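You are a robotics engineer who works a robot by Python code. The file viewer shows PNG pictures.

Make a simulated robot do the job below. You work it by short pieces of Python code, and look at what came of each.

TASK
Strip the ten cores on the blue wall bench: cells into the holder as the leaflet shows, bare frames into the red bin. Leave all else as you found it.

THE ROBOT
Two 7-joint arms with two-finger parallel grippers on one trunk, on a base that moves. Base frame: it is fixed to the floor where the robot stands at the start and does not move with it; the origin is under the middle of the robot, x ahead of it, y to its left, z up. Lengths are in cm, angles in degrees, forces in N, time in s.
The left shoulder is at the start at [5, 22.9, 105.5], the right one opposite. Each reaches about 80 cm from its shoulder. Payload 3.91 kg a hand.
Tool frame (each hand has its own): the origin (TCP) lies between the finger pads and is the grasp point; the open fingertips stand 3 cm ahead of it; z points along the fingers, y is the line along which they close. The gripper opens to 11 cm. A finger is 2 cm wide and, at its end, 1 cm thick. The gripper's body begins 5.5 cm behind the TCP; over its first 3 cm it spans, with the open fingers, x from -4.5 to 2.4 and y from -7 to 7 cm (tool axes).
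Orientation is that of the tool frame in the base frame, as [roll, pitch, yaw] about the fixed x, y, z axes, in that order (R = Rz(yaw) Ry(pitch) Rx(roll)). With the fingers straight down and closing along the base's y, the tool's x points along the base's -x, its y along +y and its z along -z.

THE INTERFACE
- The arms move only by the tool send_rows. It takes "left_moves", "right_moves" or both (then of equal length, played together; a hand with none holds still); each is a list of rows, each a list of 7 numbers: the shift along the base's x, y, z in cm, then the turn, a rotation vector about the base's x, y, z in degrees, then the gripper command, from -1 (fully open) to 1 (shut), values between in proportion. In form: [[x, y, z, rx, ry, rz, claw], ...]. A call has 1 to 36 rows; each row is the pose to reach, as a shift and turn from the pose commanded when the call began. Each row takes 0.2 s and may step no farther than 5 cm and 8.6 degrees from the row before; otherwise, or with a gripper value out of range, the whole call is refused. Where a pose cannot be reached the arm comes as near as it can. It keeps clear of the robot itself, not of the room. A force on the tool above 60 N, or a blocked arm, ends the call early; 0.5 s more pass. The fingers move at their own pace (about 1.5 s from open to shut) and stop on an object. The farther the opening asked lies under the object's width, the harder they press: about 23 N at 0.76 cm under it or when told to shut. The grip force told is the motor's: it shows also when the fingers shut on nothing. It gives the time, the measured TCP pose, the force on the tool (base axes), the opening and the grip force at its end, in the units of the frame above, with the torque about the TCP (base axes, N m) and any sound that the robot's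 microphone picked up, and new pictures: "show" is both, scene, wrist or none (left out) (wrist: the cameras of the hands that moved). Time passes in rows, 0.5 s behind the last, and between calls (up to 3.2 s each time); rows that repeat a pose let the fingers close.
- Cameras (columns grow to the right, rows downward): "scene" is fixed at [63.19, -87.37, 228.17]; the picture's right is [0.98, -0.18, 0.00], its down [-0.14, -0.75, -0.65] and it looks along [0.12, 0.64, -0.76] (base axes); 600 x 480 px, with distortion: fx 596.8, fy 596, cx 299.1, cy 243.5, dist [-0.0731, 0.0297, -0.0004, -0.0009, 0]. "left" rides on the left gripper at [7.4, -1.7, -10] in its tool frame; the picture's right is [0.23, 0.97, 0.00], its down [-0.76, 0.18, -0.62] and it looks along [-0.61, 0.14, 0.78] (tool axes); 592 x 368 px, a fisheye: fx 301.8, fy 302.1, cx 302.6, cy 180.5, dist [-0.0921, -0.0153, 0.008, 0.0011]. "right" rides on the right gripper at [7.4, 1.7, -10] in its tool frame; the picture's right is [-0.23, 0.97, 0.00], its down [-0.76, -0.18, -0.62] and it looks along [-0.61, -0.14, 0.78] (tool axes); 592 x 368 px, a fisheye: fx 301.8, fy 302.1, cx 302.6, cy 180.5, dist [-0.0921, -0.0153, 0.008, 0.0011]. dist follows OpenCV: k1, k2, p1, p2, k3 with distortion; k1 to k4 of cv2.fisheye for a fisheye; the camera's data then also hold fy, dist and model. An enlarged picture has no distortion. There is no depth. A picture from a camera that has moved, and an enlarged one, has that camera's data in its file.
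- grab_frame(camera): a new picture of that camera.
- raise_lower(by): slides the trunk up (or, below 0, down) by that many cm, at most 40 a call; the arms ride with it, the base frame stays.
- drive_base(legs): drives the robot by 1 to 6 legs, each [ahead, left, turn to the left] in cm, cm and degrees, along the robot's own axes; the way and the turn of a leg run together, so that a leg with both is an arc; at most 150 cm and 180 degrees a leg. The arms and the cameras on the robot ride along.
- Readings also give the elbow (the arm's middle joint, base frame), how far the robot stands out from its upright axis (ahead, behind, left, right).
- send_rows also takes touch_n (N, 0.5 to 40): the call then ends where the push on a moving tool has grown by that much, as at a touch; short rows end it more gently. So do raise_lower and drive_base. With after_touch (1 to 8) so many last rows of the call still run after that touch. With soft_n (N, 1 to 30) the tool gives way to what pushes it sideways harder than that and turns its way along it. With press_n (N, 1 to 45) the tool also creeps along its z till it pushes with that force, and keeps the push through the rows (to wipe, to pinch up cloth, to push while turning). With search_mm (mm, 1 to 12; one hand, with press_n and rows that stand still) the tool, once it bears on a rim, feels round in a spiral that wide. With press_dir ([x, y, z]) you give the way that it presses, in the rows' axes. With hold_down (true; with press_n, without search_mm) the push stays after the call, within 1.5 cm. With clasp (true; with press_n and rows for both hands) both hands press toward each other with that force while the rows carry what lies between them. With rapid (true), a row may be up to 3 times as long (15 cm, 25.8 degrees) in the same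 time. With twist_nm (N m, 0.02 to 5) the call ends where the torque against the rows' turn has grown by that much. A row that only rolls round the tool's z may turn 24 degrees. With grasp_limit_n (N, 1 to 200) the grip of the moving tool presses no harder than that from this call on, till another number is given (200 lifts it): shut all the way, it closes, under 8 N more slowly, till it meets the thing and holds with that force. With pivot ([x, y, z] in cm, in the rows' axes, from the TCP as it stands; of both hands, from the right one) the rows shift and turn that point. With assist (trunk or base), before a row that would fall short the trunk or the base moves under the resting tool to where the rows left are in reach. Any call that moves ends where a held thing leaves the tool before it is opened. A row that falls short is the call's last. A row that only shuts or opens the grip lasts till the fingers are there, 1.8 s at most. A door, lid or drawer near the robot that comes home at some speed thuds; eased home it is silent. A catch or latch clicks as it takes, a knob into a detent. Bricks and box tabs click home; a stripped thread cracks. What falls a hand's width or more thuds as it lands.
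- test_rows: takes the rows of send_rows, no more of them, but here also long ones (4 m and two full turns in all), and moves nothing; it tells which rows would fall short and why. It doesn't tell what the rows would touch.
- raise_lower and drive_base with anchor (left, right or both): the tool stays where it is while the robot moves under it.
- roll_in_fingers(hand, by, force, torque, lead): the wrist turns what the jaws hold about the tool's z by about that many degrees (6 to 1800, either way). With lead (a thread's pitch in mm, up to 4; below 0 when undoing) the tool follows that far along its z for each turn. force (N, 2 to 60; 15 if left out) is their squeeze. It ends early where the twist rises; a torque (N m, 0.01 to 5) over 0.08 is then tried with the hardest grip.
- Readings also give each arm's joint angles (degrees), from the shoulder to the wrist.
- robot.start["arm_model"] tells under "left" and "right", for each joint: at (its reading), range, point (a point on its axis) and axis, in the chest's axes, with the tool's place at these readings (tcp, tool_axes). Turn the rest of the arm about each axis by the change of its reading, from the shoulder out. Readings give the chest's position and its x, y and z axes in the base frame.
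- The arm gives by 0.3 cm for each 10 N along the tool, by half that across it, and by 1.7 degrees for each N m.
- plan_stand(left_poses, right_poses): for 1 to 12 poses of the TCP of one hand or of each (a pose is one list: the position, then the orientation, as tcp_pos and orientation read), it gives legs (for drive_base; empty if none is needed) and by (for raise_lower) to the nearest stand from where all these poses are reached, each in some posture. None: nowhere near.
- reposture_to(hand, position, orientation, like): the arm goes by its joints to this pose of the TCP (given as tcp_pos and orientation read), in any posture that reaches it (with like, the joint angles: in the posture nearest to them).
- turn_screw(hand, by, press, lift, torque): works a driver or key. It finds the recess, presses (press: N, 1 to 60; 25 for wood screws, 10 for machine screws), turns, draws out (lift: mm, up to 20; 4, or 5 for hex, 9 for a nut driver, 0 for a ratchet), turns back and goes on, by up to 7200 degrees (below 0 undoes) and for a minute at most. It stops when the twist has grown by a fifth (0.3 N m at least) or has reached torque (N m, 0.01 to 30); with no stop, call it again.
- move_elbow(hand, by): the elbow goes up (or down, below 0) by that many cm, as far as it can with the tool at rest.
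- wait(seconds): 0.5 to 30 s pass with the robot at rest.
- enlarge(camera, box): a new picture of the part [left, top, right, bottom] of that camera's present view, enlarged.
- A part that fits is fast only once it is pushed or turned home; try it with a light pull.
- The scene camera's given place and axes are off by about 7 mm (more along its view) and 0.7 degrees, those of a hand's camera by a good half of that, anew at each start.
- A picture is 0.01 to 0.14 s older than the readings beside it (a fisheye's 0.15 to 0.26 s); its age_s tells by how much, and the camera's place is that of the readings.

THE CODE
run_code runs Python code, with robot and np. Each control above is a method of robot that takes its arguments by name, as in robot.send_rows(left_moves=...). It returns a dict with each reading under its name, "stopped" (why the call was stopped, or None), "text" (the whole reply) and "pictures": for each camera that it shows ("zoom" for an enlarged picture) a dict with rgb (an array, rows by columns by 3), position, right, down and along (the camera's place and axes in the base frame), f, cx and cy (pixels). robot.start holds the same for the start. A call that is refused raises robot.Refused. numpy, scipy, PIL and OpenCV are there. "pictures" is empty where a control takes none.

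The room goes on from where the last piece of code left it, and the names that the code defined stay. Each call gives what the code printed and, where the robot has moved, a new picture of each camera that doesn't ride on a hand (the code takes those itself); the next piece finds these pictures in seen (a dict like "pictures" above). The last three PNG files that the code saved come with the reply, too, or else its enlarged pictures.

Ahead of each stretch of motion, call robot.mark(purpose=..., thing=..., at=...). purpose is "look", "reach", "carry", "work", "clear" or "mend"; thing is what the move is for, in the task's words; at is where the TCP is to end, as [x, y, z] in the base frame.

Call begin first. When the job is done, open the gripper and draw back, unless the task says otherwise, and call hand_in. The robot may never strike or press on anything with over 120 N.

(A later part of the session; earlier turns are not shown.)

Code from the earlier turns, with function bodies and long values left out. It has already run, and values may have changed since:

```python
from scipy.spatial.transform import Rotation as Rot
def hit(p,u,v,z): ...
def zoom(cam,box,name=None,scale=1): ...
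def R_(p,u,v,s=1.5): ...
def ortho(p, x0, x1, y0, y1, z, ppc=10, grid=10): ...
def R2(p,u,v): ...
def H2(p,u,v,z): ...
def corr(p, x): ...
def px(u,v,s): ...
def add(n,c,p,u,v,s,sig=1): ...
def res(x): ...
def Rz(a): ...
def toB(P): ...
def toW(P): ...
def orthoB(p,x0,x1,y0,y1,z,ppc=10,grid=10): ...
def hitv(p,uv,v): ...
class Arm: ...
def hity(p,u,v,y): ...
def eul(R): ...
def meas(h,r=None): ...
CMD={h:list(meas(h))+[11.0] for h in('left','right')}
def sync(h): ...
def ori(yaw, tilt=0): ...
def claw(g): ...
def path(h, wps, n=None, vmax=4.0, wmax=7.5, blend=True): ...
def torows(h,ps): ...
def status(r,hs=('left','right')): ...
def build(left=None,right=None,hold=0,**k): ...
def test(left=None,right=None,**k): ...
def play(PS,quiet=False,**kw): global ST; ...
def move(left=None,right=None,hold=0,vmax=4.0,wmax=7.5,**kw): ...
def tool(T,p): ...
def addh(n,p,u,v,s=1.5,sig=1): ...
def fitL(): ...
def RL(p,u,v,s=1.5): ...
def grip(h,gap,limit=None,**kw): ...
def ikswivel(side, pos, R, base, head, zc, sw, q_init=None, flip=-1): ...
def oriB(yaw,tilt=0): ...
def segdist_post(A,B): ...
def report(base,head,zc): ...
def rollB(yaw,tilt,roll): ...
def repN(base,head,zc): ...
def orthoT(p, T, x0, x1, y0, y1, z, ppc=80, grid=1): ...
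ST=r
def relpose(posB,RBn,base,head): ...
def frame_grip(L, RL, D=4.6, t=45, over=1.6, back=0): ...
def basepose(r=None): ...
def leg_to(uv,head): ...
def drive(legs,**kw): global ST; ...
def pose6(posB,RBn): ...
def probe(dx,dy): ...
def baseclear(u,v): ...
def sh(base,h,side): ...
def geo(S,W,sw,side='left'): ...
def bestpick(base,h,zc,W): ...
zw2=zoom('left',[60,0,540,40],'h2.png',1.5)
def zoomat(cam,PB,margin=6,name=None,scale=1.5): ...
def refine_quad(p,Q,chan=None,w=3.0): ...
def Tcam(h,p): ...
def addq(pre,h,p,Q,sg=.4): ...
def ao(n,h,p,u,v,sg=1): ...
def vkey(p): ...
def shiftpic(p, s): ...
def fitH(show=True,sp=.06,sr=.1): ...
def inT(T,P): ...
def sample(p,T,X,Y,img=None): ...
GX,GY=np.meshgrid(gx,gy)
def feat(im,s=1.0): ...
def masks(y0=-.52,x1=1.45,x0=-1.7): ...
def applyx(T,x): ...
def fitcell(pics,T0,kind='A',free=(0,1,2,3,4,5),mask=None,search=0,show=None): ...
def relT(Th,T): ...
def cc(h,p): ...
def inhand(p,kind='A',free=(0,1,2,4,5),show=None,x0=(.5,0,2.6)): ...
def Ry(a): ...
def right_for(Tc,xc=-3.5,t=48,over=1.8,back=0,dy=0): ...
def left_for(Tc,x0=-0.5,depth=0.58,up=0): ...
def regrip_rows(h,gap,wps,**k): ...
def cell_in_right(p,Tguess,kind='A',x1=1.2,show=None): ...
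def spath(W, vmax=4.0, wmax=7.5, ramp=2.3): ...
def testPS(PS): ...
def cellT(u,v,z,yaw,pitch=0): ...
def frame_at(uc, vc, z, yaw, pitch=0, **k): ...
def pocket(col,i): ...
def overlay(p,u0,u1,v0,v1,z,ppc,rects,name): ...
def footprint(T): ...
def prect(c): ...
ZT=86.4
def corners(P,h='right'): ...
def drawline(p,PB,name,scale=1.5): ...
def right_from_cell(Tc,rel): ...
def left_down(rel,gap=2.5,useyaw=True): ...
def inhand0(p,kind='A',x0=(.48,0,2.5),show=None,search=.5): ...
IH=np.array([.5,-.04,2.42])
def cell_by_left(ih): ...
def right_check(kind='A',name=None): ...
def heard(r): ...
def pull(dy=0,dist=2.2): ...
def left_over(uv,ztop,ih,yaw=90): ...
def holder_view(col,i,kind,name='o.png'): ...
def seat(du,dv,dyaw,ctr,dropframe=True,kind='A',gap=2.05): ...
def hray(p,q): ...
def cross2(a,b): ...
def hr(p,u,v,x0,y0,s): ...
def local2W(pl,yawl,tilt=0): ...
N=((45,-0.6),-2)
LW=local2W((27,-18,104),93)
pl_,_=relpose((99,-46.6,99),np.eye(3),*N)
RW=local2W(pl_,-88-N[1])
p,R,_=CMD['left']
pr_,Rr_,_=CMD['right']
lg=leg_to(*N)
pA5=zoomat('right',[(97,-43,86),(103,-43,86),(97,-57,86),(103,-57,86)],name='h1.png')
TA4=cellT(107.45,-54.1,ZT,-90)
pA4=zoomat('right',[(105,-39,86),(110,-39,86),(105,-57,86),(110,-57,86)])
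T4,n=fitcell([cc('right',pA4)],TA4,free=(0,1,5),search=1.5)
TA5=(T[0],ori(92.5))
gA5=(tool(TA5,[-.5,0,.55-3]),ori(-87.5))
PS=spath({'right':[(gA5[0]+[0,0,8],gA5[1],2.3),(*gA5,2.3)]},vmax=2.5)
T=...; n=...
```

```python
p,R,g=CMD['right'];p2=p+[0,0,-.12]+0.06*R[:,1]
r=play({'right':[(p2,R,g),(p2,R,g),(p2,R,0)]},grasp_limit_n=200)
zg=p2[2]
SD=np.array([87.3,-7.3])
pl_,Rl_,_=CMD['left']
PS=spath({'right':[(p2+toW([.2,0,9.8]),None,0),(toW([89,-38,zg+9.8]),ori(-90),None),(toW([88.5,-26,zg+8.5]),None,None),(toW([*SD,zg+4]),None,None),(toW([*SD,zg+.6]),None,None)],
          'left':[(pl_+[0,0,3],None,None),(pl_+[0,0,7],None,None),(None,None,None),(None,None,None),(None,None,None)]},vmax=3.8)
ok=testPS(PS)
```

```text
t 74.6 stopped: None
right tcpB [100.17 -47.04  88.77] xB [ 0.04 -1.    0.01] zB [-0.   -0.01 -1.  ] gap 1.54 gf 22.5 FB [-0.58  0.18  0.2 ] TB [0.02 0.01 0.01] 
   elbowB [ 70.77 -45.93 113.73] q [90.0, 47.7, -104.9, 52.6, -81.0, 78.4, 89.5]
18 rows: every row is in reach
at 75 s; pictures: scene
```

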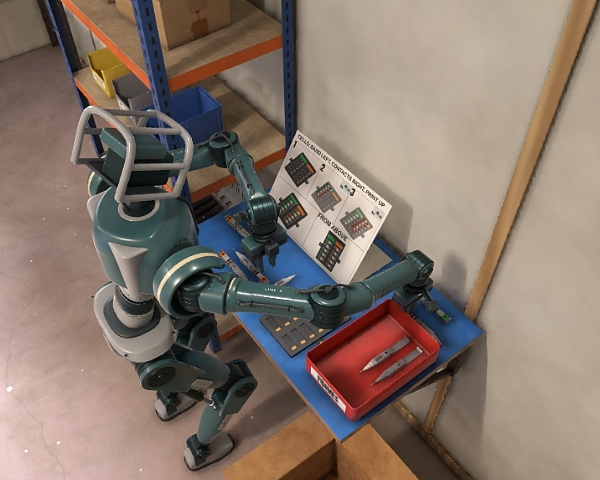

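```python
robot.mark(purpose='carry',thing='third A core, to the free strip within reach of the left hand',at=list(map(float,toW([*SD,zg]))))
r=play(PS)
if not r['stopped']:
    p,R,g=CMD['right']
    r=play({'right':[(p-[0,0,z],R,0) for z in(.25,.5,.7,.85)]},touch_n=3)
    robot.mark(purpose='clear',thing='third A core',at=list(map(float,CMD['right'][0])))
    grip('right',2.6)
    z12=zoom('right',[220,70,380,230],'h1.png',1.5)
    T5,n=fitcell([cc('right',z12)],cellT(87.3,-6.8,ZT,90),free=(0,1,5),search=.8,mask=masks(x1=1.4)&(GY>-.3));print(toB(T5[0]),toB(T5[1][:,0]),n)
```

```text
t 78.6 stopped: None
right tcpB [87.4  -7.17 89.12] xB [ 0. -1.  0.] zB [-0.01 -0.   -1.  ] gap 1.54 gf 23.4 FB [1.03 0.05 0.4 ] TB [ 0.04  0.02 -0.02] 
   elbowB [ 78.21 -34.47 115.78] q [94.3, 22.6, -105.9, 100.7, -88.3, 75.4, 165.0]
left tcpB [ 71.34 -19.41 111.07] xB [-0.01  1.   -0.01] zB [-0.   -0.01 -1.  ] gap 2.73 gf 0.0 FB [1.03 0.05 0.4 ] TB [-0.01 -0.02  0.01] 
   elbowB [ 76.82  10.18 125.77] q [113.3, -17.7, -79.0, 81.1, 111.6, -96.4, 14.9]
synced right
t 80.0 stopped: stopped in row 4 (right hand): the force on the tool changed by as much as was asked; the commanded pose now lies on the row's line, as far along as the tool got
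right tcpB [87.36 -7.21 88.79] xB [ 0. -1.  0.] zB [-0.01 -0.   -1.  ] gap 1.54 gf 23.3 FB [-0.09  0.27  0.  ] TB [-0.05 -0.01  0.03] 
   elbowB [ 78.16 -35.1  115.48] q [94.0, 22.6, -106.1, 100.8, -88.8, 75.1, 165.2]
t 80.5 stopped: None
right tcpB [87.35 -7.21 88.79] xB [ 0. -1.  0.] zB [-0.01 -0.   -1.  ] gap 2.54 gf 0.0 FB [ 0.31 -0.04 -0.2 ] TB [0.05 0.01 0.  ] 
   elbowB [ 78.16 -35.1  115.48] q [94.0, 22.6, -106.1, 100.8, -88.8, 75.1, 165.2]
[87.2  -6.82 86.4 ] [-0.01  1.    0.  ] [0.96]
at 81 s; pictures: scene, h1.png
```

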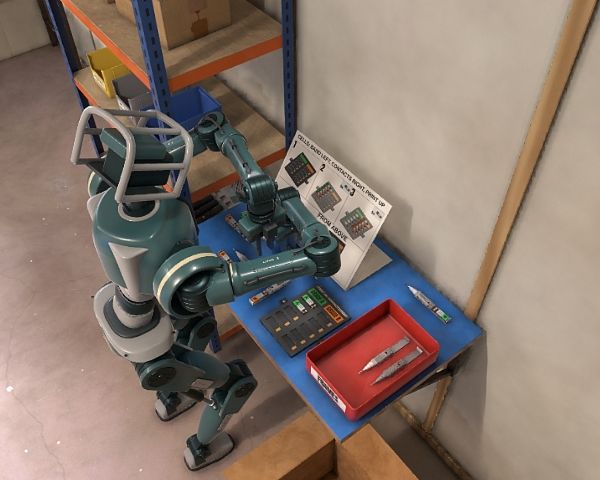

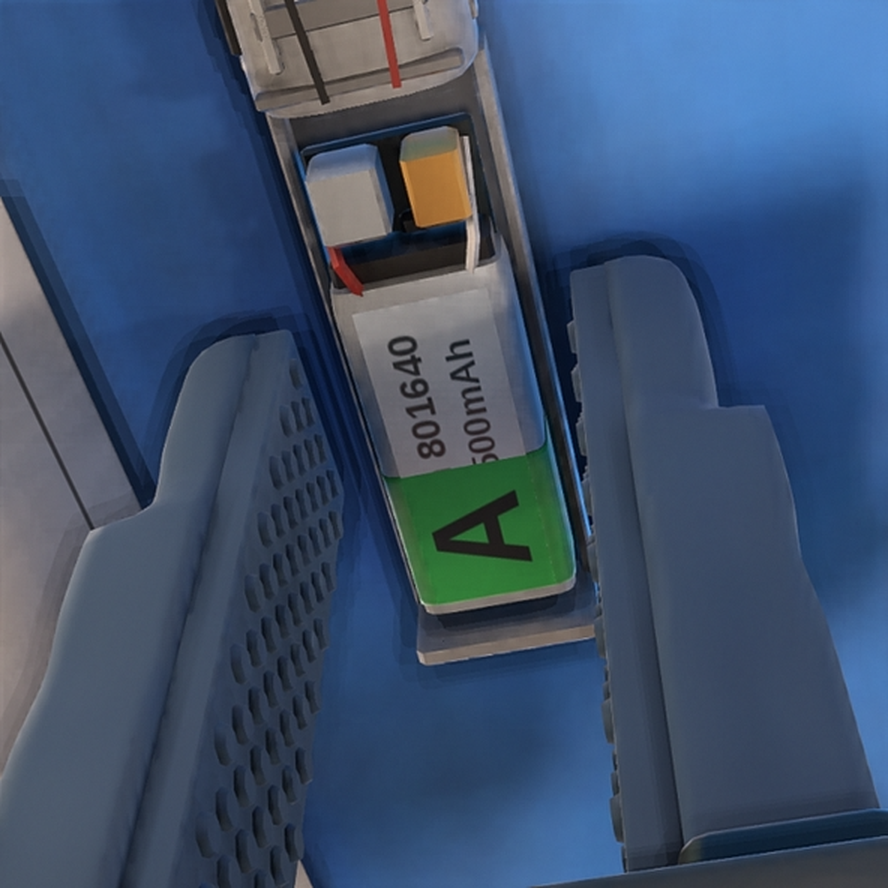

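```python
TA4=(T4[0],ori(-88.3))
def gripA4(T,up=0):
    Rr=Rot.from_rotvec(np.radians(ROLL)*T[1][:,0]).as_matrix()
    R=Rr@T[1]@Ry(29);tip=tool(T,[-6.45,0,.45])+toW([-.1,0,up])
    return tip-3*R[:,2],R
ROLL=7
g=gripA4(TA4);print('z axis',toB(g[1][:,2]));print(corners(g));print('wrist',toB(tool(g,[0,0,-19])))
p,R,_=CMD['right'];hov=gripA4(TA4,3.2)
PS=spath({'right':[(p+[0,0,6],None,2.6),(toW([88.5,-28,98]),ori(-90,-8),3),(g[0]+toW([-16,-1.5,10.5]),g[1],None),(g[0]+toW([-2,-.3,9]),None,None),(*hov,3.0)]},vmax=3.8)
if toB(g[1][:,2])[0]>0 and testPS(PS):
    robot.mark(purpose='reach',thing='A core by the wall',at=list(map(float,hov[0])))
    play(PS)
    pA4=zoomat('right',[(105,-43,86),(110,-43,86),(105,-57,86),(110,-57,86)],name='h1.png')
    T4b,n=fitcell([cc('right',pA4)],TA4,free=(0,1,5),search=1);print('A4',toB(T4b[0]),relT(TA4,T4b),n)
    orthoB(cc('right',pA4),103,112,-58,-38,ZT+.1,50,1).save('o.png')
    zoom('scene',[330,190,480,330],'h2.png',1.5)
```

```text
z axis [ 0.12 -0.48 -0.87]
[[113.01 -45.24  95.34]
 [ 99.12 -45.65  93.63]
 [113.17 -41.12  93.08]
 [ 99.28 -41.53  91.37]
 [106.3  -39.4   91.16]
 [107.17 -47.43  85.95]
 [103.59 -47.68 101.25]]
wrist [104.51 -36.84 105.05]
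20 rows: every row is in reach
t 85.0 stopped: None
right tcpB [106.8  -46.31  91.82] xB [-0.04 -0.88  0.48] zB [ 0.13 -0.48 -0.87] gap 2.93 gf 0.0 FB [-0.27  0.13 -0.6 ] TB [ 0.   -0.02  0.  ] 
   elbowB [ 75.04 -40.5  114.83] q [93.3, 34.6, -111.7, 49.2, -105.3, 76.5, 107.8]
A4 [107.59 -53.92  86.4 ] (array([ 0.04, -0.12,  0.  ]), array([ 0.  ,  0.  , -0.47])) [0.98]
at 85 s; pictures: scene, h1.png, o.png, h2.png
```

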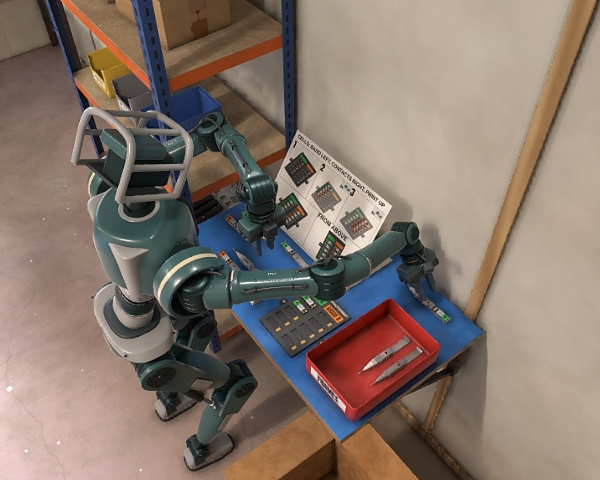

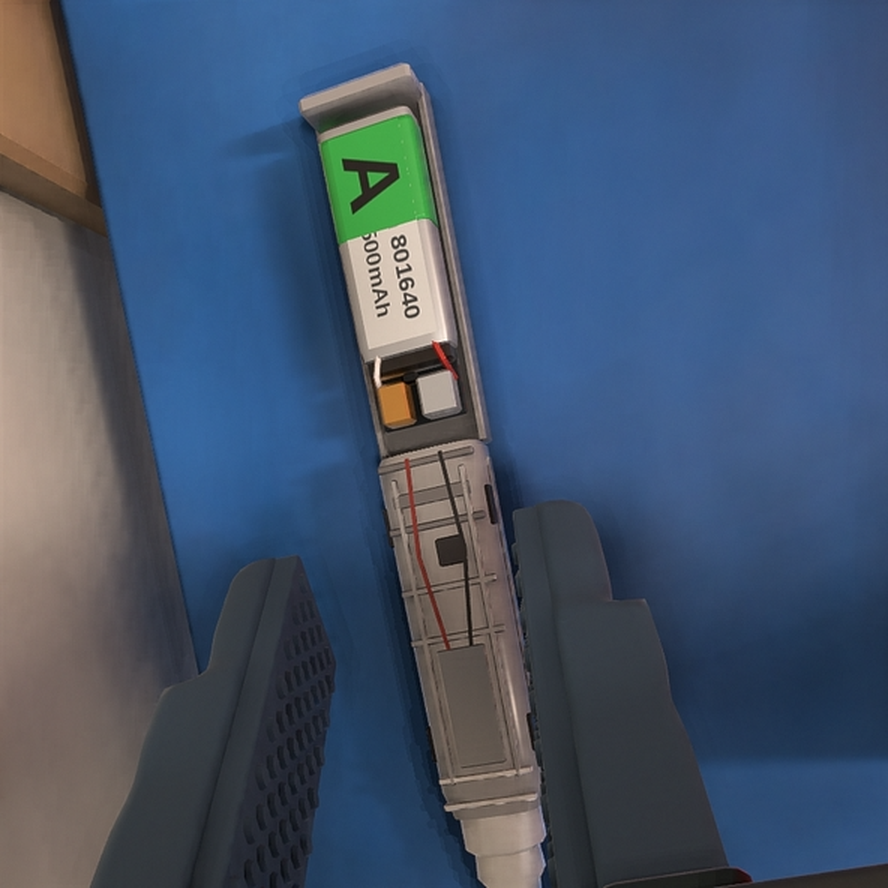

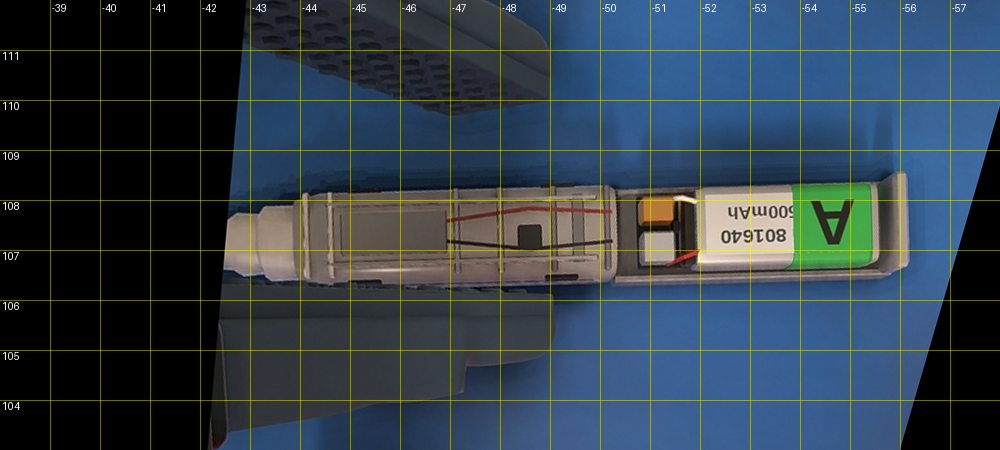

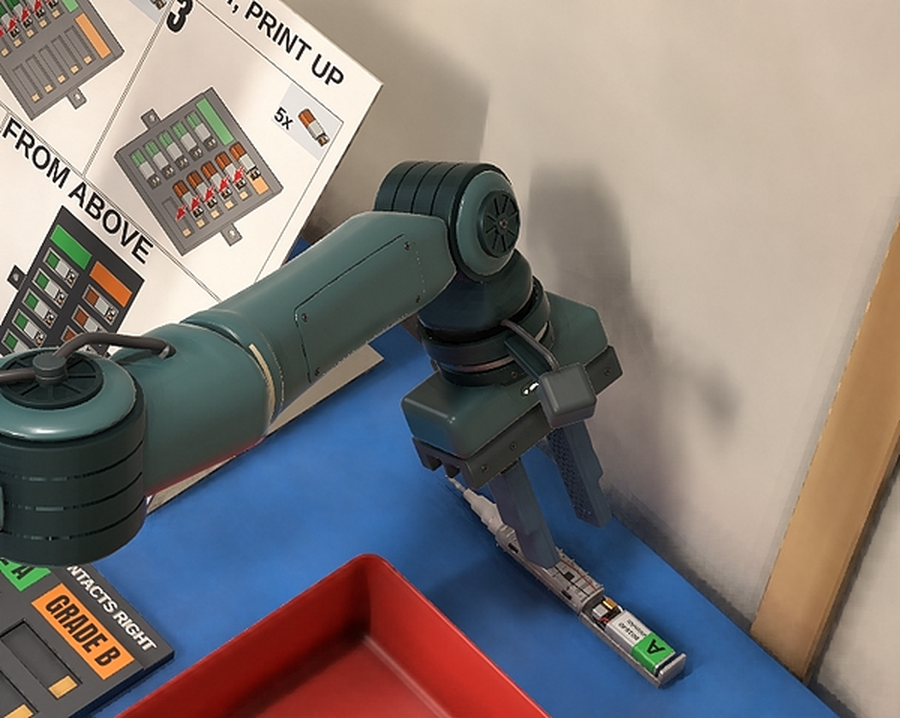

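```python
TA4=(T4b[0],ori(-88.3));g=gripA4(TA4)
robot.mark(purpose='reach',thing='A core by the wall',at=list(map(float,g[0])))
r=play(spath({'right':[(*g,3.0)]},vmax=1.2),touch_n=4)
if not r['stopped']: grip('right',0,200)
pA4b=zoomat('right',[(105,-43,86),(110,-43,86),(105,-57,86),(110,-57,86)],name='h1.png')
Th=Tcam('right',pA4b);T0=(TA4[0],Th[1]@Ry(-29))
T,n=fitcell([cc('right',pA4b)],T0,free=(0,1,2,5),search=.6);print(relT(Th,T),n)
T,n=fitcell([cc('right',pA4b)],T0,free=(0,1,2,3,4,5),search=.6);print(relT(Th,T),n)
```

```text
t 86.8 stopped: None
right tcpB [106.93 -46.13  88.65] xB [-0.04 -0.88  0.48] zB [ 0.13 -0.48 -0.87] gap 2.93 gf 0.1 FB [ 0.72 -0.35 -0.9 ] TB [-0.   -0.03 -0.02] 
   elbowB [ 75.39 -40.11 112.65] q [89.7, 33.3, -111.7, 46.9, -105.9, 73.5, 108.7]
t 87.4 stopped: None
right tcpB [106.93 -46.12  88.65] xB [-0.04 -0.88  0.48] zB [ 0.13 -0.48 -0.87] gap 1.89 gf 23.0 FB [-0.49 -0.32  0.3 ] TB [-0.04  0.02 -0.03] 
   elbowB [ 75.39 -40.11 112.65] q [89.7, 33.3, -111.7, 46.9, -105.9, 73.5, 108.7]
(array([5.7 , 0.06, 5.34]), array([  0.04, -29.  ,  -0.16])) [0.99]
(array([5.7 , 0.06, 5.38]), array([ -0.72, -28.65,  -0.29])) [0.99]
at 87 s; pictures: scene, h1.png
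```

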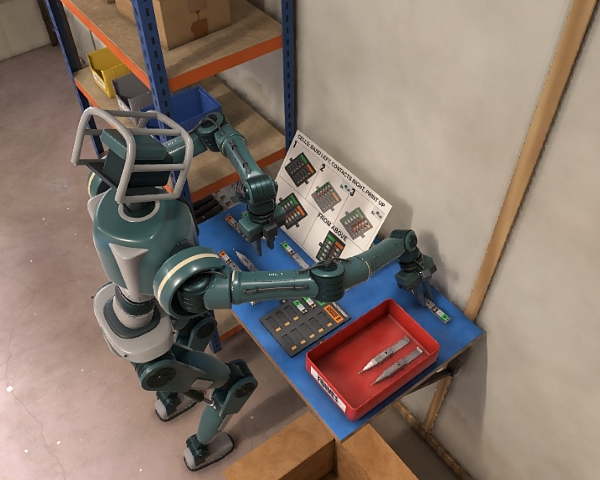

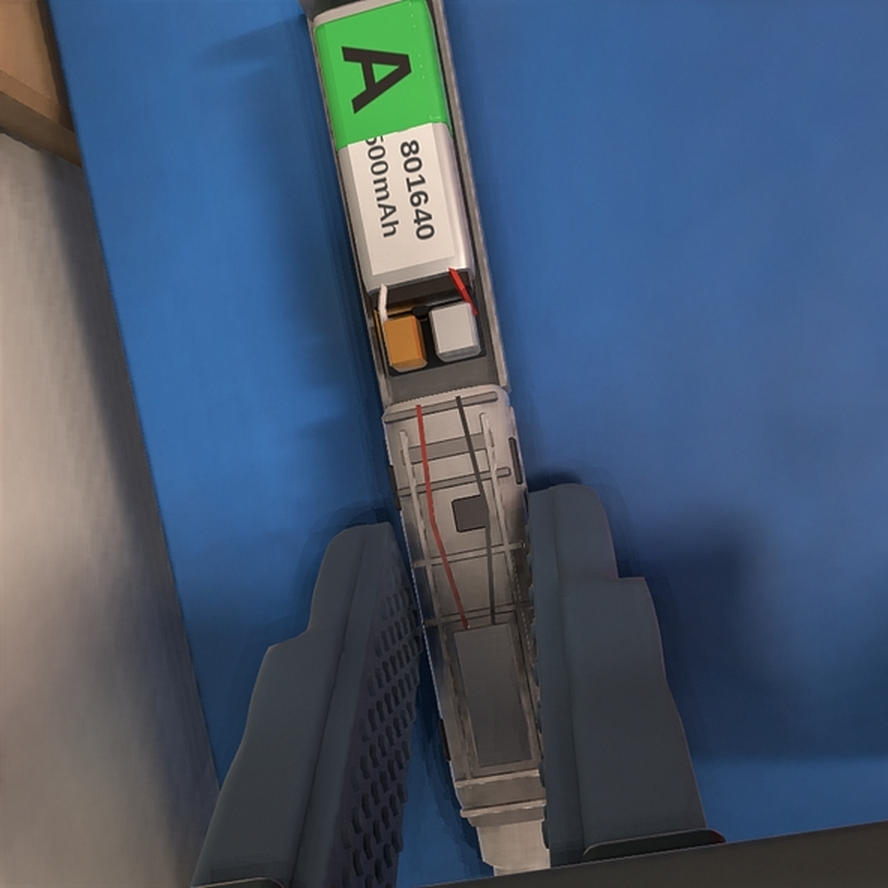

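```python
relA=relT(Th,fitcell([cc('right',pA4b)],T0,free=(0,1,2,5),search=.6)[0])
def segdist_post(A,B):
    t=np.linspace(0,1,40)[:,None];P=A+(B-A)*t
    du=np.maximum(0,np.maximum(68.2-P[:,0],P[:,0]-72.7));dv=np.maximum(0,np.maximum(23.8-P[:,1],P[:,1]-28.3))
    return np.hypot(du,dv).min()
def clr(base,h,zc,W,sw):
    S=np.r_[sh(base,h,'left'),zc];W=np.array(W,float);E=geo(S,W,sw)
    if E is None: return None
    return round(min(segdist_post(E,W)-3.3,segdist_post(S,E)-4.7),1),round(float(np.degrees(np.arccos((E[2]-W[2])/30.07))))
def binwrist(uc,vc,yaw,pitch,z): return toB(tool(frame_at(uc,vc,z,yaw,pitch),[0,0,-19]))
for phi in (46,50,54):
  base=(40-31.2*np.sin(np.radians(phi)),-32.2+31.2*np.cos(np.radians(phi)))
  for h in (-30,-34,-38):
    for zc in (113.4,118.4):
        SL=np.r_[sh(base,h,'left'),zc];SR=np.r_[sh(base,h,'right'),zc]
        D=lambda S,W:round(float(np.linalg.norm(S-W)),1)
        print(np.round(base,1),h,zc,'pB5',D(SL,(80.1,-34.5,108.3)),'pB3',D(SL,(74,-34.5,108.3)),'bin',D(SR,binwrist(77.3,-49,-14,8,92)),D(SR,binwrist(77.3,-55,-14,14,92)),'B5',D(SL,(93,16.5,108)),
          'B3',[tuple(map(float,clr(base,h,zc,(79.9,13.2,108),s))) for s in(30,45,60,90)],'A2',clr(base,h,zc,(84.6,11.2,108),60)[0])
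```

```text
[ 17.6 -10.5] -30 113.4 pB5 62.6 pB3 58.2 bin 55.9 56.8 B5 60.7 B3 [(4.3, 118.0), (2.3, 111.0), (0.8, 103.0), (-0.6, 85.0)] A2 1.7
[ 17.6 -10.5] -30 118.4 pB5 63.2 pB3 58.8 bin 57.0 58.0 B5 61.3 B3 [(4.7, 111.0), (2.8, 105.0), (1.3, 98.0), (-0.4, 80.0)] A2 2.2
[ 17.6 -10.5] -34 113.4 pB5 61.0 pB3 56.6 bin 57.5 58.4 B5 59.7 B3 [(4.4, 119.0), (2.4, 112.0), (0.9, 104.0), (-0.6, 85.0)] A2 1.6
[ 17.6 -10.5] -34 118.4 pB5 61.6 pB3 57.2 bin 58.6 59.6 B5 60.4 B3 [(4.9, 112.0), (2.9, 106.0), (1.4, 98.0), (-0.4, 80.0)] A2 2.2
[ 17.6 -10.5] -38 113.4 pB5 59.4 pB3 54.9 bin 59.1 60.0 B5 58.9 B3 [(4.7, 120.0), (2.6, 113.0), (1.0, 104.0), (-0.5, 85.0)] A2 1.7
[ 17.6 -10.5] -38 118.4 pB5 60.0 pB3 55.6 bin 60.2 61.2 B5 59.6 B3 [(5.1, 113.0), (3.1, 107.0), (1.5, 99.0), (-0.2, 80.0)] A2 2.2
[ 16.1 -12.1] -30 113.4 pB5 62.7 pB3 58.1 bin 57.0 57.7 B5 62.4 B3 [(5.0, 116.0), (3.2, 110.0), (1.8, 102.0), (0.5, 85.0)] A2 3.2
[ 16.1 -12.1] -30 118.4 pB5 63.3 pB3 58.7 bin 58.1 58.9 B5 63.0 B3 [(5.4, 109.0), (3.7, 104.0), (2.3, 97.0), (0.8, 80.0)] A2 3.7
[ 16.1 -12.1] -34 113.4 pB5 61.0 pB3 56.5 bin 58.6 59.3 B5 61.5 B3 [(5.2, 117.0), (3.3, 111.0), (1.9, 103.0), (0.5, 85.0)] A2 3.1
[ 16.1 -12.1] -34 118.4 pB5 61.7 pB3 57.1 bin 59.6 60.5 B5 62.1 B3 [(5.6, 110.0), (3.8, 105.0), (2.4, 97.0), (0.8, 80.0)] A2 3.6
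[ 16.1 -12.1] -38 113.4 pB5 59.4 pB3 54.8 bin 60.1 60.9 B5 60.7 B3 [(5.4, 118.0), (3.5, 111.0), (2.1, 103.0), (0.7, 85.0)] A2 3.1
[ 16.1 -12.1] -38 118.4 pB5 60.1 pB3 55.5 bin 61.2 62.0 B5 61.3 B3 [(5.8, 111.0), (4.0, 105.0), (2.5, 98.0), (0.9, 80.0)] A2 3.6
[ 14.8 -13.9] -30 113.4 pB5 62.6 pB3 57.9 bin 57.9 58.4 B5 64.0 B3 [(5.8, 114.0), (4.2, 108.0), (2.9, 101.0), (1.7, 85.0)] A2 4.7
[ 14.8 -13.9] -30 118.4 pB5 63.2 pB3 58.6 bin 59.0 59.7 B5 64.6 B3 [(6.1, 107.0), (4.6, 102.0), (3.3, 96.0), (1.9, 80.0)] A2 5.2
[ 14.8 -13.9] -34 113.4 pB5 61.0 pB3 56.3 bin 59.5 60.0 B5 63.1 B3 [(5.9, 115.0), (4.3, 109.0), (2.9, 102.0), (1.7, 85.0)] A2 4.5
[ 14.8 -13.9] -34 118.4 pB5 61.6 pB3 57.0 bin 60.6 61.2 B5 63.8 B3 [(6.3, 108.0), (4.7, 103.0), (3.4, 96.0), (1.9, 80.0)] A2 5.0
[ 14.8 -13.9] -38 113.4 pB5 59.4 pB3 54.7 bin 61.1 61.6 B5 62.4 B3 [(6.2, 116.0), (4.4, 110.0), (3.1, 102.0), (1.8, 85.0)] A2 4.5
[ 14.8 -13.9] -38 118.4 pB5 60.1 pB3 55.4 bin 62.1 62.8 B5 63.0 B3 [(6.5, 109.0), (4.8, 104.0), (3.5, 97.0), (2.0, 80.0)] A2 5.0
at 87 s; pictures: none, as the robot has not moved
```

```python
z_=cc('left',zw2)
print('rack feet',[toB(hit(z_,*px(*q,1.5),0)) for q in((100,343),(218,455),(133,486))],'stool feet',[toB(hit(z_,*px(*q,1.5),0)) for q in((380,378),(335,388))])
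p,R,_=CMD['right']
w3=right_from_cell(cellT(92,-52,96,-60),relA);w4=right_from_cell(cellT(88,-47,96,-10),relA)
PS=spath({'right':[(p+toW([-.8,0,5]),None,0),(p+toW([-4,-.5,9.8]),None,None),(p+toW([-14,-1,10]),None,None),(*w3,None),(*w4,None)]},vmax=3.8)
print([toB(tool(w,[0,0,-19])) for w in(w3,w4)])
if testPS(PS):
    robot.mark(purpose='carry',thing='fourth A core, away from the wall',at=list(map(float,w4[0])))
    play(PS)
```

```text
rack feet [array([-103.35,  -20.18,    0.  ]), array([-104.79,  -91.57,    0.  ]), array([-197.52, -111.75,    0.  ])] stool feet [array([ 23.41, -54.62,   0.  ]), array([ -2.6 , -56.64,   0.  ])]
[array([ 83.7 , -37.41, 114.53]), array([ 71.49, -43.98, 114.53])]
18 rows: every row is in reach
t 91.4 stopped: None
right tcpB [ 80.46 -45.8   97.84] xB [ 0.86 -0.16  0.49] zB [ 0.48 -0.08 -0.87] gap 1.89 gf 23.0 FB [ 0.49 -0.58 -0.5 ] TB [-0.02 -0.01 -0.01] 
   elbowB [ 43.2  -53.93 110.33] q [118.9, 104.6, -113.3, 127.9, -108.3, 73.3, 34.0]
at 91 s; pictures: scene
```

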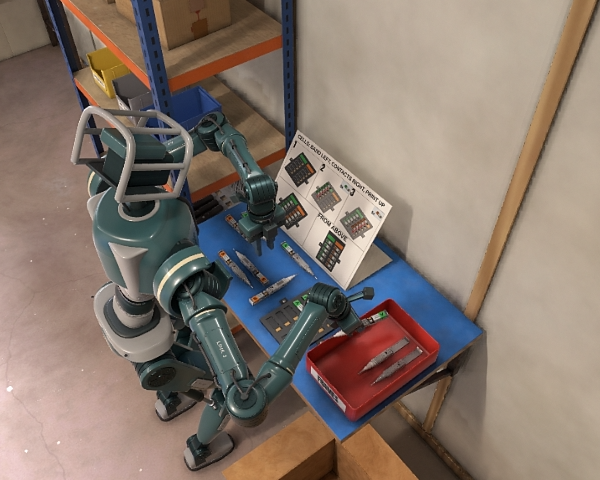

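```python
def legs_via(pts):
    b,h=basepose();out=[];mn=99
    for uv,head in pts:
        th=head-h;d=Rz(h+th/2).T@np.r_[np.array(uv)-b,0]
        k=1 if abs(th)<1e-3 else np.radians(th)/(2*np.sin(np.radians(th)/2))
        lg=[float(d[0]*k),float(d[1]*k),float(th)];out.append(lg)
        q=np.array(b,float)
        for i in range(40):
            q=q+(Rz(h+th*(i+.5)/40)@[lg[0],lg[1],0])[:2]/40;mn=min(mn,baseclear(*q))
        b,h=np.array(uv,float),head
    print(np.round(out,1).tolist(),'least room',round(mn,2));return out,mn
lg,mn=legs_via([((28.5,-1.3),-8),((14.6,-13.6),-30)])
lg,mn=legs_via([((30,-1.2),-12),((21,-5.8),-22),((14.6,-13.6),-30)])
if mn>31:
    robot.mark(purpose='carry',thing='fourth A core, stepping back to reach the holder and the left cores',at=list(map(float,toW([28,-70,97.8]))))
    r=drive(lg);print(baseclear(*basepose()[0]))
```

```text
[[-16.0, -2.3, -6.0], [-9.2, -16.3, -22.0]] least room 29.91
[[-14.5, -2.5, -10.0], [-7.3, -7.0, -10.0], [-2.3, -9.8, -8.0]] least room 31.16
t 95.0 stopped: None
left tcpB [ 29.76 -42.12 110.97] xB [ 0.46  0.89 -0.  ] zB [-0.  0. -1.] gap 2.73 gf 0.0 FB [ 0.27 -0.36  1.  ] TB [-0.01 -0.03  0.  ] 
   elbowB [ 48.45 -18.45 125.85] q [113.3, -17.7, -79.0, 81.1, 111.6, -96.4, 14.9]
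right tcpB [ 25.62 -69.85  97.75] xB [ 0.68 -0.54  0.49] zB [ 0.39 -0.3  -0.87] gap 1.89 gf 22.8 FB [ 0.   -0.45 -0.7 ] TB [0.03 0.01 0.  ] 
   elbowB [-10.78 -59.47 110.36] q [118.8, 104.5, -113.4, 127.9, -108.4, 73.4, 34.2]
base (array([ 15.16, -13.15]), -29.900000000000002) [40.1, 29.5, 29.5, 59.6] [19.71, -5.01, 114.11]
31.30133490254144
at 95 s; pictures: scene
```

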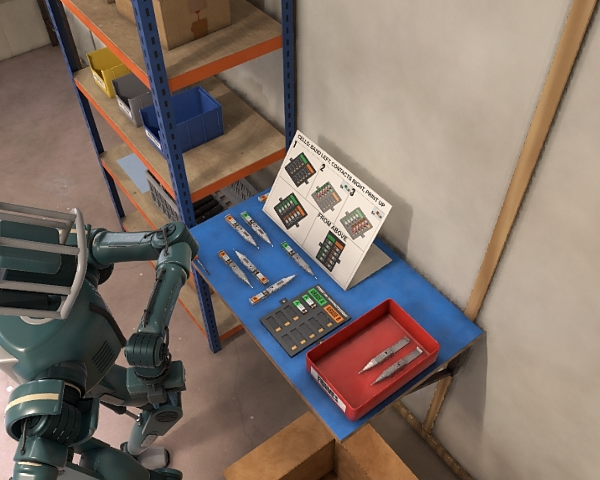

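```python
SC=cellT(72,-28,95.2,45)
w3=right_from_cell(SC,relA);hov=left_for(SC,x0=-.1,up=2.6);low=left_for(SC,x0=-.1)
p,R,_=CMD['left']
midL=(hov[0]+toW([-6,0,5]),hov[1]);midR=right_from_cell(cellT(62,-38,95.5,35),relA)
W={'right':[(*midR,None),(*w3,None)],'left':[(*midL,2.8),(*hov,2.8)]}
W2={'right':W['right']+[(None,None,None)],'left':W['left']+[(*low,2.5)]}
ok2=testPS(spath(W2));PS=spath(W,vmax=4.2)
if testPS(PS):
    robot.mark(purpose='carry',thing='fourth A core to the working place',at=list(map(float,w3[0])))
    play(PS)
    z9=zoom('left',[235,70,375,210],'h1.png',1.5)
    rel,n,_=inhand0(z9,x0=(.1,0,5.0));print(rel,n,inhand(z9,x0=(.1,0,5.0))[0])
    zoom('scene',[230,240,340,360],'h2.png',1.5)
```

```text
16 rows: every row is in reach
15 rows: every row is in reach
t 98.6 stopped: None
right tcpB [ 66.53 -33.23  97.36] xB [0.62 0.61 0.49] zB [ 0.34  0.35 -0.87] gap 1.89 gf 23.5 FB [ 0.89  0.   -0.5 ] TB [ 0.    0.   -0.02] 
   elbowB [ 33.75 -53.36 116.87] q [96.5, 9.1, -100.5, 71.3, -72.5, 55.0, -16.8]
left tcpB [ 71.94 -28.14 100.09] xB [ 0.7   0.71 -0.  ] zB [-0. -0. -1.] gap 2.73 gf 0.1 FB [-0.31  0.27 -0.4 ] TB [0.04 0.04 0.01] 
   elbowB [ 61.79   0.39 116.77] q [94.7, 26.2, -88.3, 70.2, 93.0, -95.0, -60.6]
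(array([ 0.36, -0.16,  5.  ]), array([-0.  , -0.  ,  0.14])) [0.99] (array([ 0.4 , -0.17,  4.9 ]), array([-0.  ,  0.89,  0.07]))
at 99 s; pictures: scene, h1.png, h2.png
```

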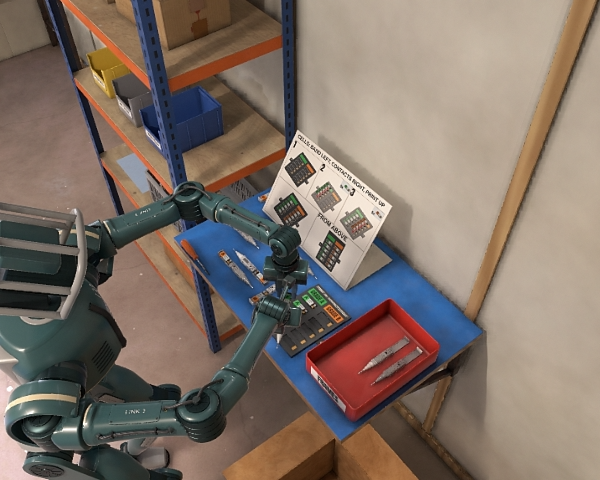

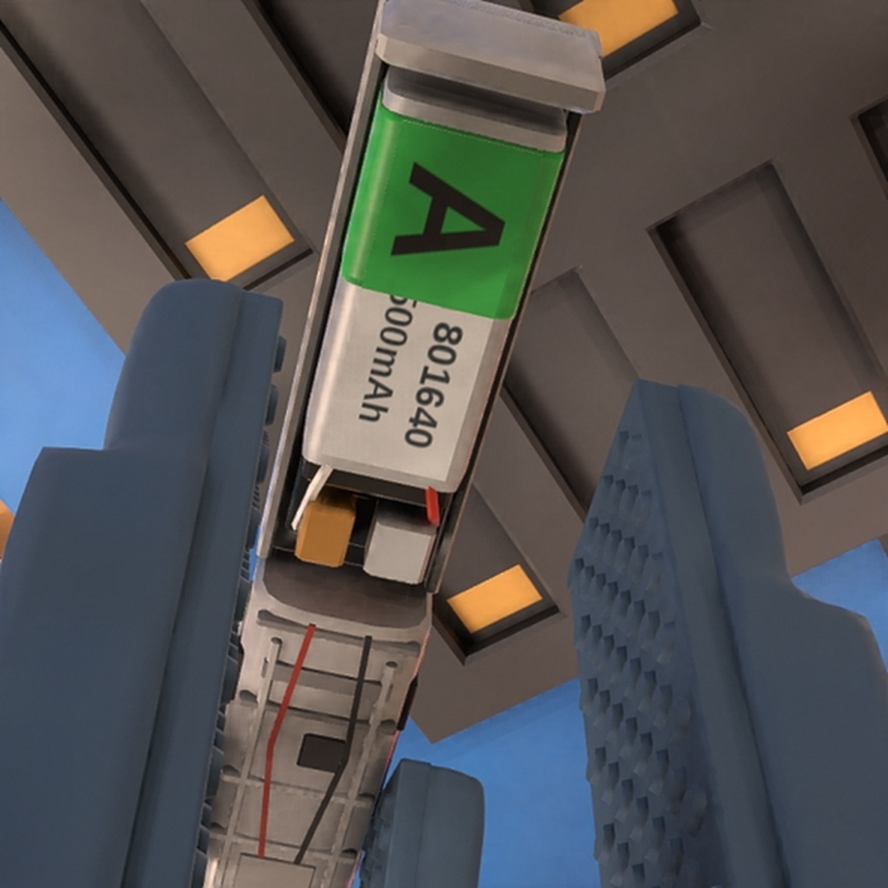

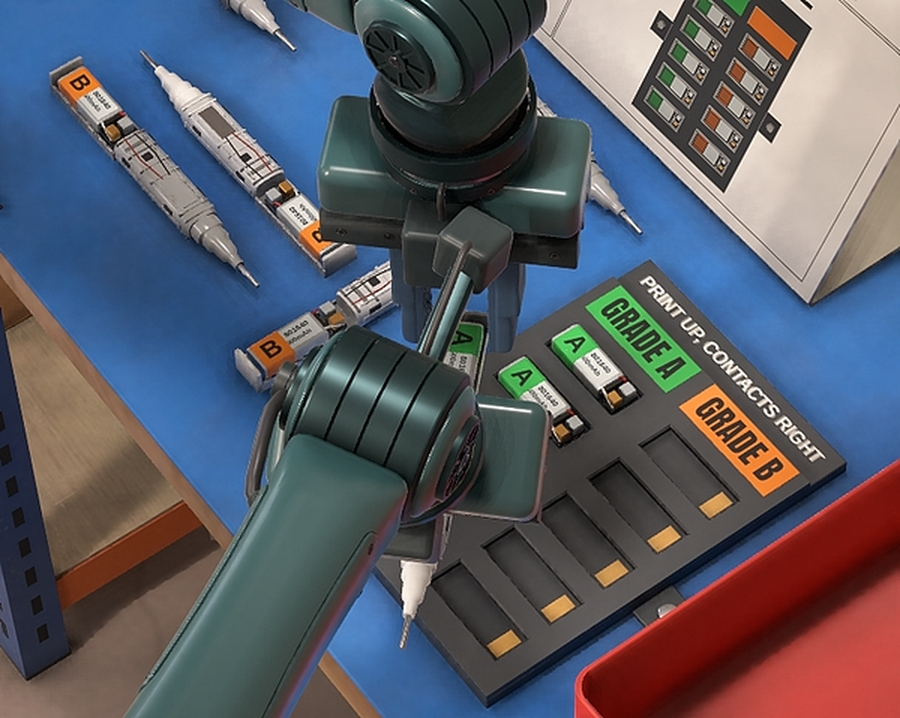

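```python
def take_cell(rel,kind,thing,IHx=.5,gap=2.5,name='h1.png'):
    global IH
    IH=np.array([IHx,-.05,2.43]);w=left_down(rel,gap)
    robot.mark(purpose='reach',thing=thing,at=list(map(float,w[0])))
    PS=spath({'left':[w]},vmax=1.5);PS['left']+=[w,(w[0],w[1],0)]
    r=play(PS,grasp_limit_n=200)
    z=zoom('left',[230,90,380,230],name,1.5);ih,n,_=inhand0(z,kind,x0=(IHx,0,2.45));print('in hand',ih,n)
    return ih,z
ih,z10=take_cell(rel,'A','cell of the fourth A core',IHx=.15)
```

```text
t 100.4 stopped: None
left tcpB [ 71.93 -27.84  97.88] xB [ 0.71  0.7  -0.  ] zB [-0. -0. -1.] gap 1.54 gf 23.0 FB [1.03 0.72 0.5 ] TB [ 0.   -0.04  0.02] 
   elbowB [ 62.15   0.42 115.22] q [92.4, 26.9, -88.7, 71.1, 91.5, -92.9, -60.9]
in hand (array([ 0.14, -0.05,  2.72]), array([-0.  , -0.  , -0.27])) [0.98]
at 100 s; pictures: scene, h1.png
```

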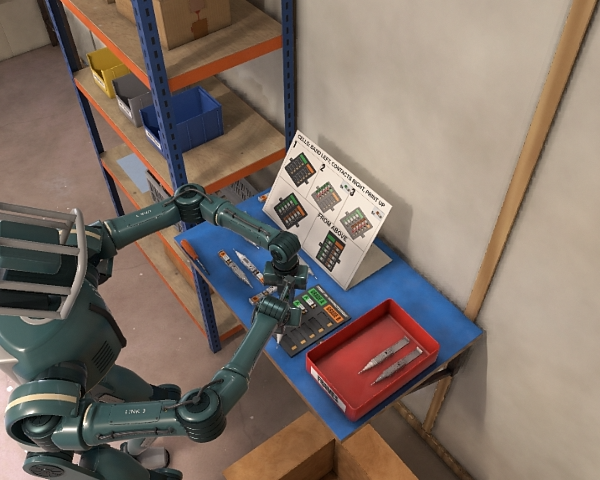

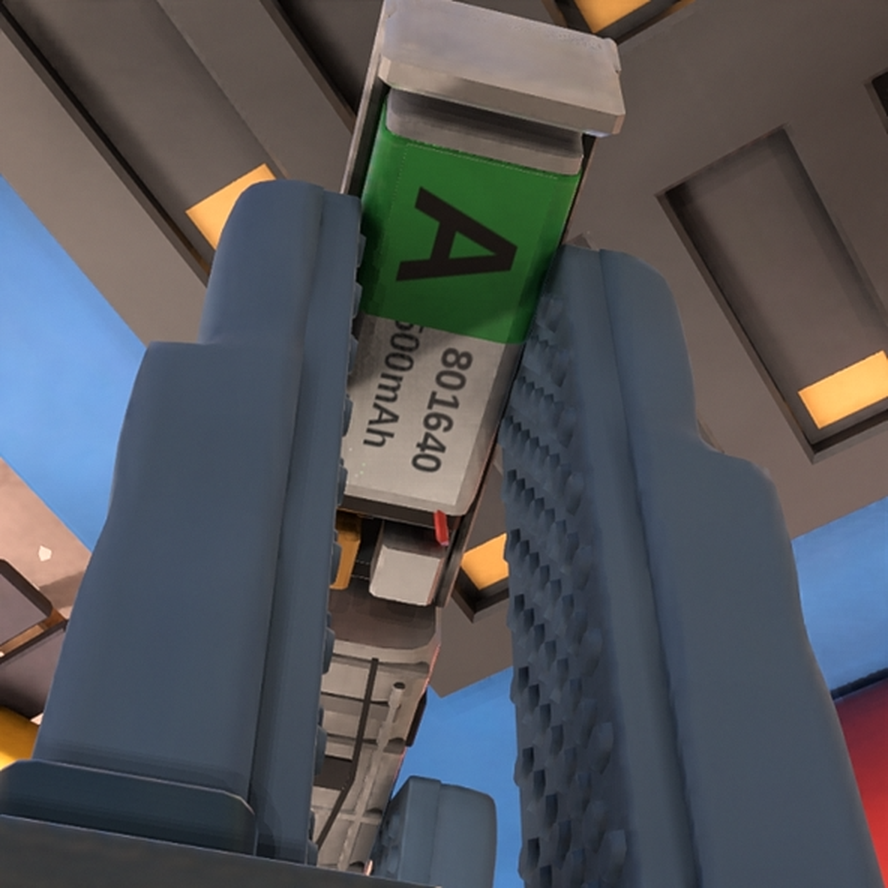

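```python
w=left_down(ih,2.1,False);p,R,_=CMD['left']
robot.mark(purpose='mend',thing='grip the cell deeper',at=list(map(float,w[0])))
r=play({'left':[(p,R,2.1),w,w]},quiet=True)
def settle_close(kind,IHx,name='h1.png',tol=.1):
    for k in range(3):
        z=zoom('left',[230,90,380,230]);rel,n,_=inhand0(z,kind,x0=(IHx,0,2.5));print(' before shutting',rel,n)
        assert n[0]>.8
        p,R,g=CMD['left'];e=rel[0]-np.array([IHx,-.05,2.43])
        if abs(e[2])<tol and abs(e[1])<.12: rows=[(p,R,0)];break
        p2=p+R@e;rows=[(p2,R,g)]*2
        if abs(e[2])<.3: rows.append((p2,R,0));break
        play({'left':rows},quiet=True)
    r=play({'left':rows},grasp_limit_n=200)
    z=zoom('left',[230,90,380,230],name,1.5);ih,n,_=inhand0(z,kind,x0=(IHx,0,2.45));print('in hand',ih,n)
    return ih,z
ih,z10=settle_close('A',.15)
```

```text
before shutting (array([ 0.14, -0.08,  2.56]), array([-0.  ,  0.  , -0.29])) [0.98]
t 102.4 stopped: None
left tcpB [ 71.96 -27.7   97.27] xB [ 0.71  0.7  -0.  ] zB [-0. -0. -1.] gap 1.91 gf 23.0 FB [0.04 0.09 0.5 ] TB [-0.02  0.02 -0.05] 
   elbowB [ 61.97   0.56 114.87] q [91.9, 26.9, -88.8, 71.2, 91.2, -92.4, -60.9]
in hand (array([ 0.14, -0.05,  2.19]), array([-0.  , -0.  , -0.29])) [0.98]
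at 102 s; pictures: scene, h1.png
```

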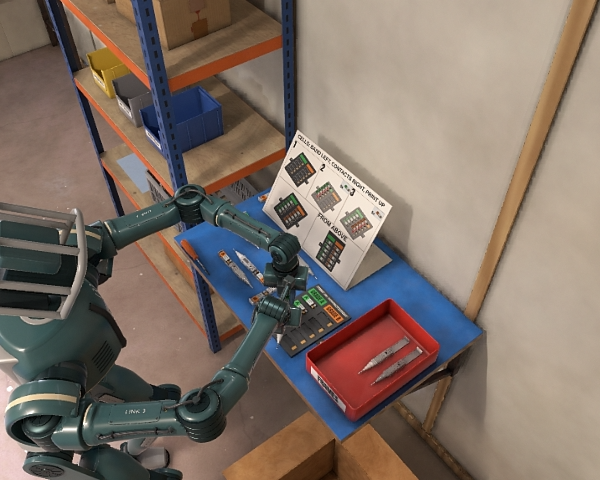

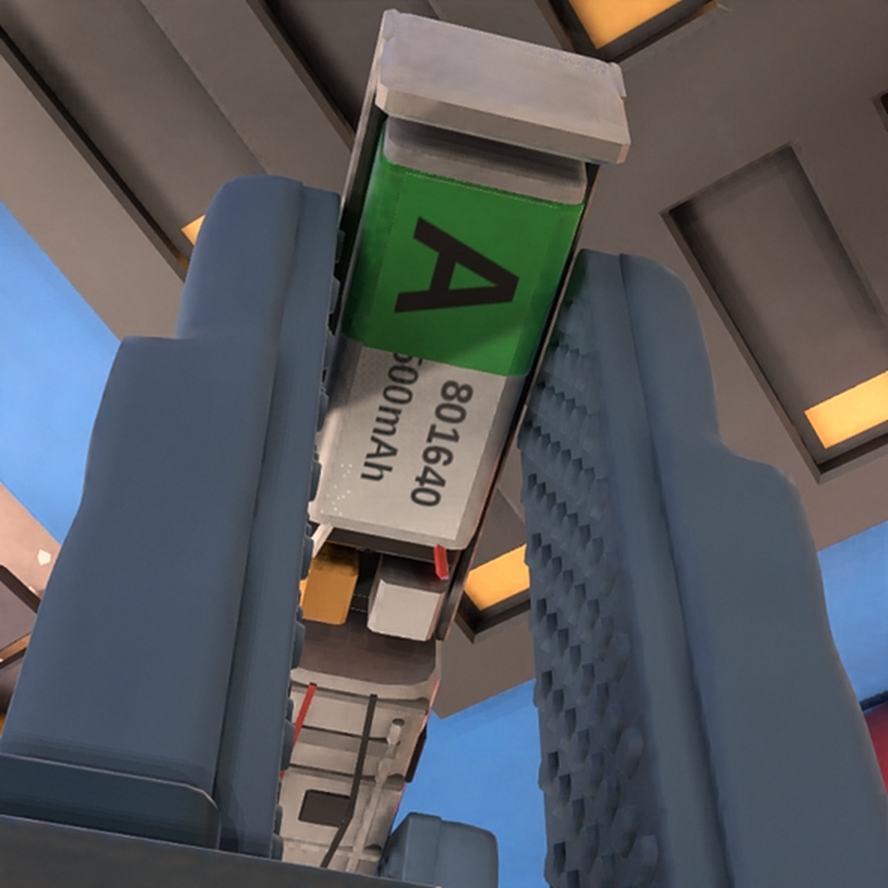

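```python
p,R,_=CMD['left'];p2=p+[0,0,.2]
robot.mark(purpose='mend',thing='grip the cell above the cradle walls',at=list(map(float,p2)))
r=play({'left':[(p,R,2.4)]+[(p2,R,2.4)]*4})
def settle_close(kind,IHx,name='h1.png',lo=2.31,hi=2.54):
    for k in range(3):
        z=zoom('left',[230,90,380,230]);rel,n,_=inhand0(z,kind,x0=(IHx,0,2.5));print(' before shutting',rel,n)
        assert n[0]>.8
        p,R,g=CMD['left'];e=rel[0]-np.array([IHx,-.05,2.43])
        if lo<rel[0][2]<hi and abs(e[1])<.2: break
        e[0]=0;play({'left':[(p+R@e*.85,R,g)]*4},quiet=True)
    r=grip('left',0,200)
    z=zoom('left',[230,90,380,230],name,1.5);ih,n,_=inhand0(z,kind,x0=(IHx,0,2.45));print('in hand',ih,n)
    return ih,z
ih,z10=settle_close('A',.15)
```

```text
t 104.0 stopped: None
left tcpB [ 71.9  -27.78  97.52] xB [ 0.71  0.7  -0.  ] zB [-0. -0. -1.] gap 2.39 gf 0.1 FB [-0.76 -0.63  0.7 ] TB [ 0.    0.01 -0.02] 
   elbowB [ 61.99   0.46 114.68] q [92.0, 26.9, -88.7, 71.1, 91.2, -92.6, -61.0]
 before shutting (array([ 0.12, -0.06,  2.4 ]), array([-0.  ,  0.  , -0.29])) [0.98]
t 104.8 stopped: None
left tcpB [ 71.9  -27.78  97.52] xB [ 0.71  0.7  -0.  ] zB [-0. -0. -1.] gap 1.56 gf 22.9 FB [-0.81  0.62  0.3 ] TB [ 0.04  0.   -0.03] 
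   elbowB [ 61.99   0.46 114.68] q [92.0, 26.9, -88.7, 71.1, 91.3, -92.6, -61.0]
in hand (array([ 0.12, -0.05,  2.41]), array([-0.  ,  0.  , -0.35])) [0.98]
at 105 s; pictures: scene, h1.png
```

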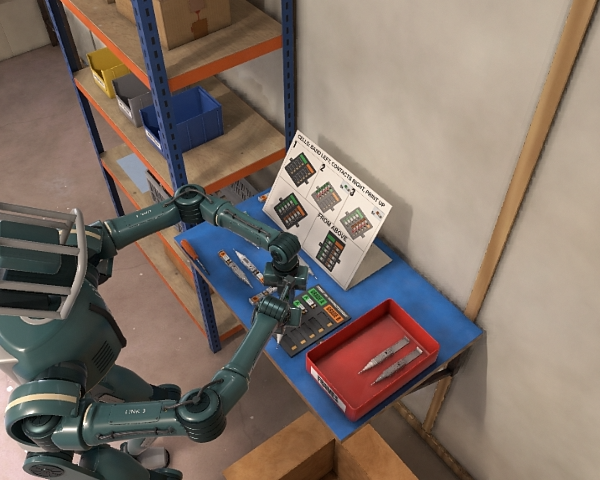

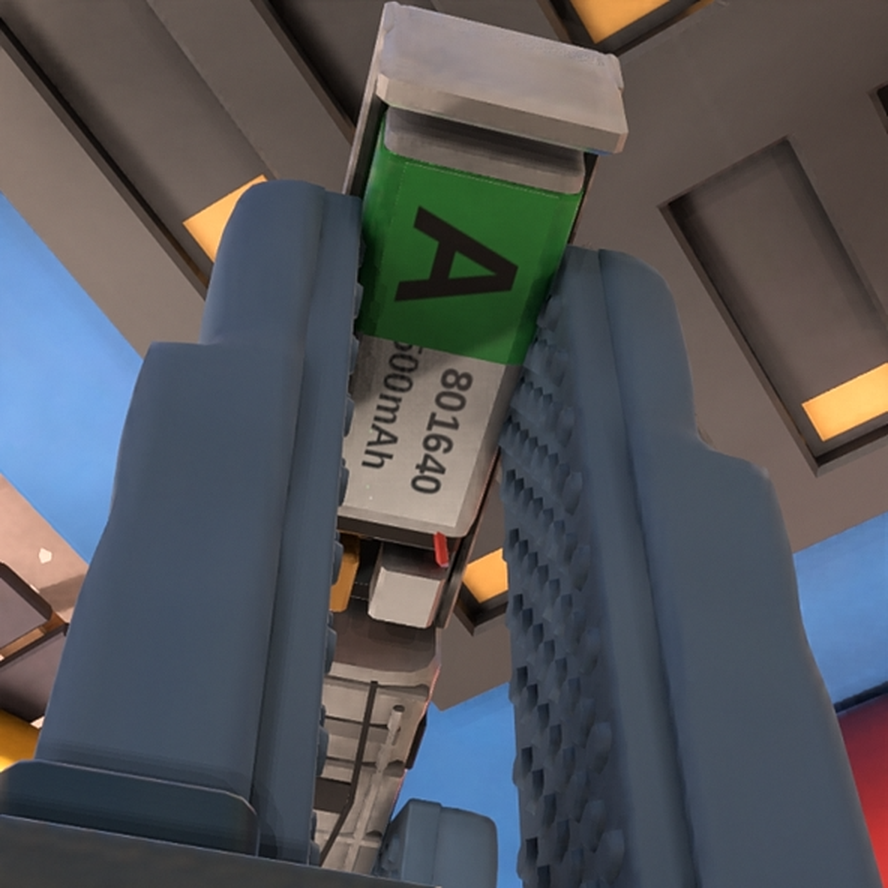

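```python
def right_check(kind='A',name=None):
    Tc=cell_by_left(ih)
    z=zoomat('right',[toB(tool(Tc,q)) for q in[(2,2.2,0),(2,-2.2,0),(-6,2.2,0),(-6,-2.2,0)]],name=name)
    Th=Tcam('right',z);m=(GX<-.45)&(GX>-1.95)&(np.abs(GY)<.72)
    best=None
    for dx in(-.25,0,.25):
      for dy in(-.3,0,.3):
        T,n=fitcell([cc('right',z)],(tool(Tc,[dx,dy,.15]),Tc[1]),kind,mask=m,free=(0,1))
        if best is None or n[0]>best[1][0]: best=(T,n)
    rel=relT(Th,best[0]);print('cell in right',rel,best[1]);return rel,best[1]
Tc=cell_by_left(ih);pr,Rr=right_for(Tc,xc=-3.0-ih[0][0],t=49)
p,R,_=CMD['right'];print('dy',inT((p,R),pr))
pr=pr-R[:,1]*inT((p,R),pr)[1]
robot.mark(purpose='reach',thing='cradle of the fourth A core',at=list(map(float,pr)))
play({'right':regrip_rows('right',3.0,[(pr,Rr,None)],vmax=2.2,wmax=6)})
rr,n=right_check(name='h1.png')
```

```text
dy [ 2.35 -0.1   3.51]
t 106.6 stopped: None
right tcpB [ 69.14 -30.62  95.19] xB [0.47 0.46 0.75] zB [ 0.54  0.53 -0.66] gap 3.0 gf 0.0 FB [0.22 1.12 0.  ] TB [0.   0.01 0.03] 
   elbowB [ 32.61 -54.43 111.71] q [86.3, 11.8, -96.1, 73.7, -75.7, 35.1, -21.3]
cell in right (array([2.64, 0.08, 3.43]), array([  0.3 , -48.99,  -0.21])) [0.86]
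at 107 s; pictures: scene, h1.png
```

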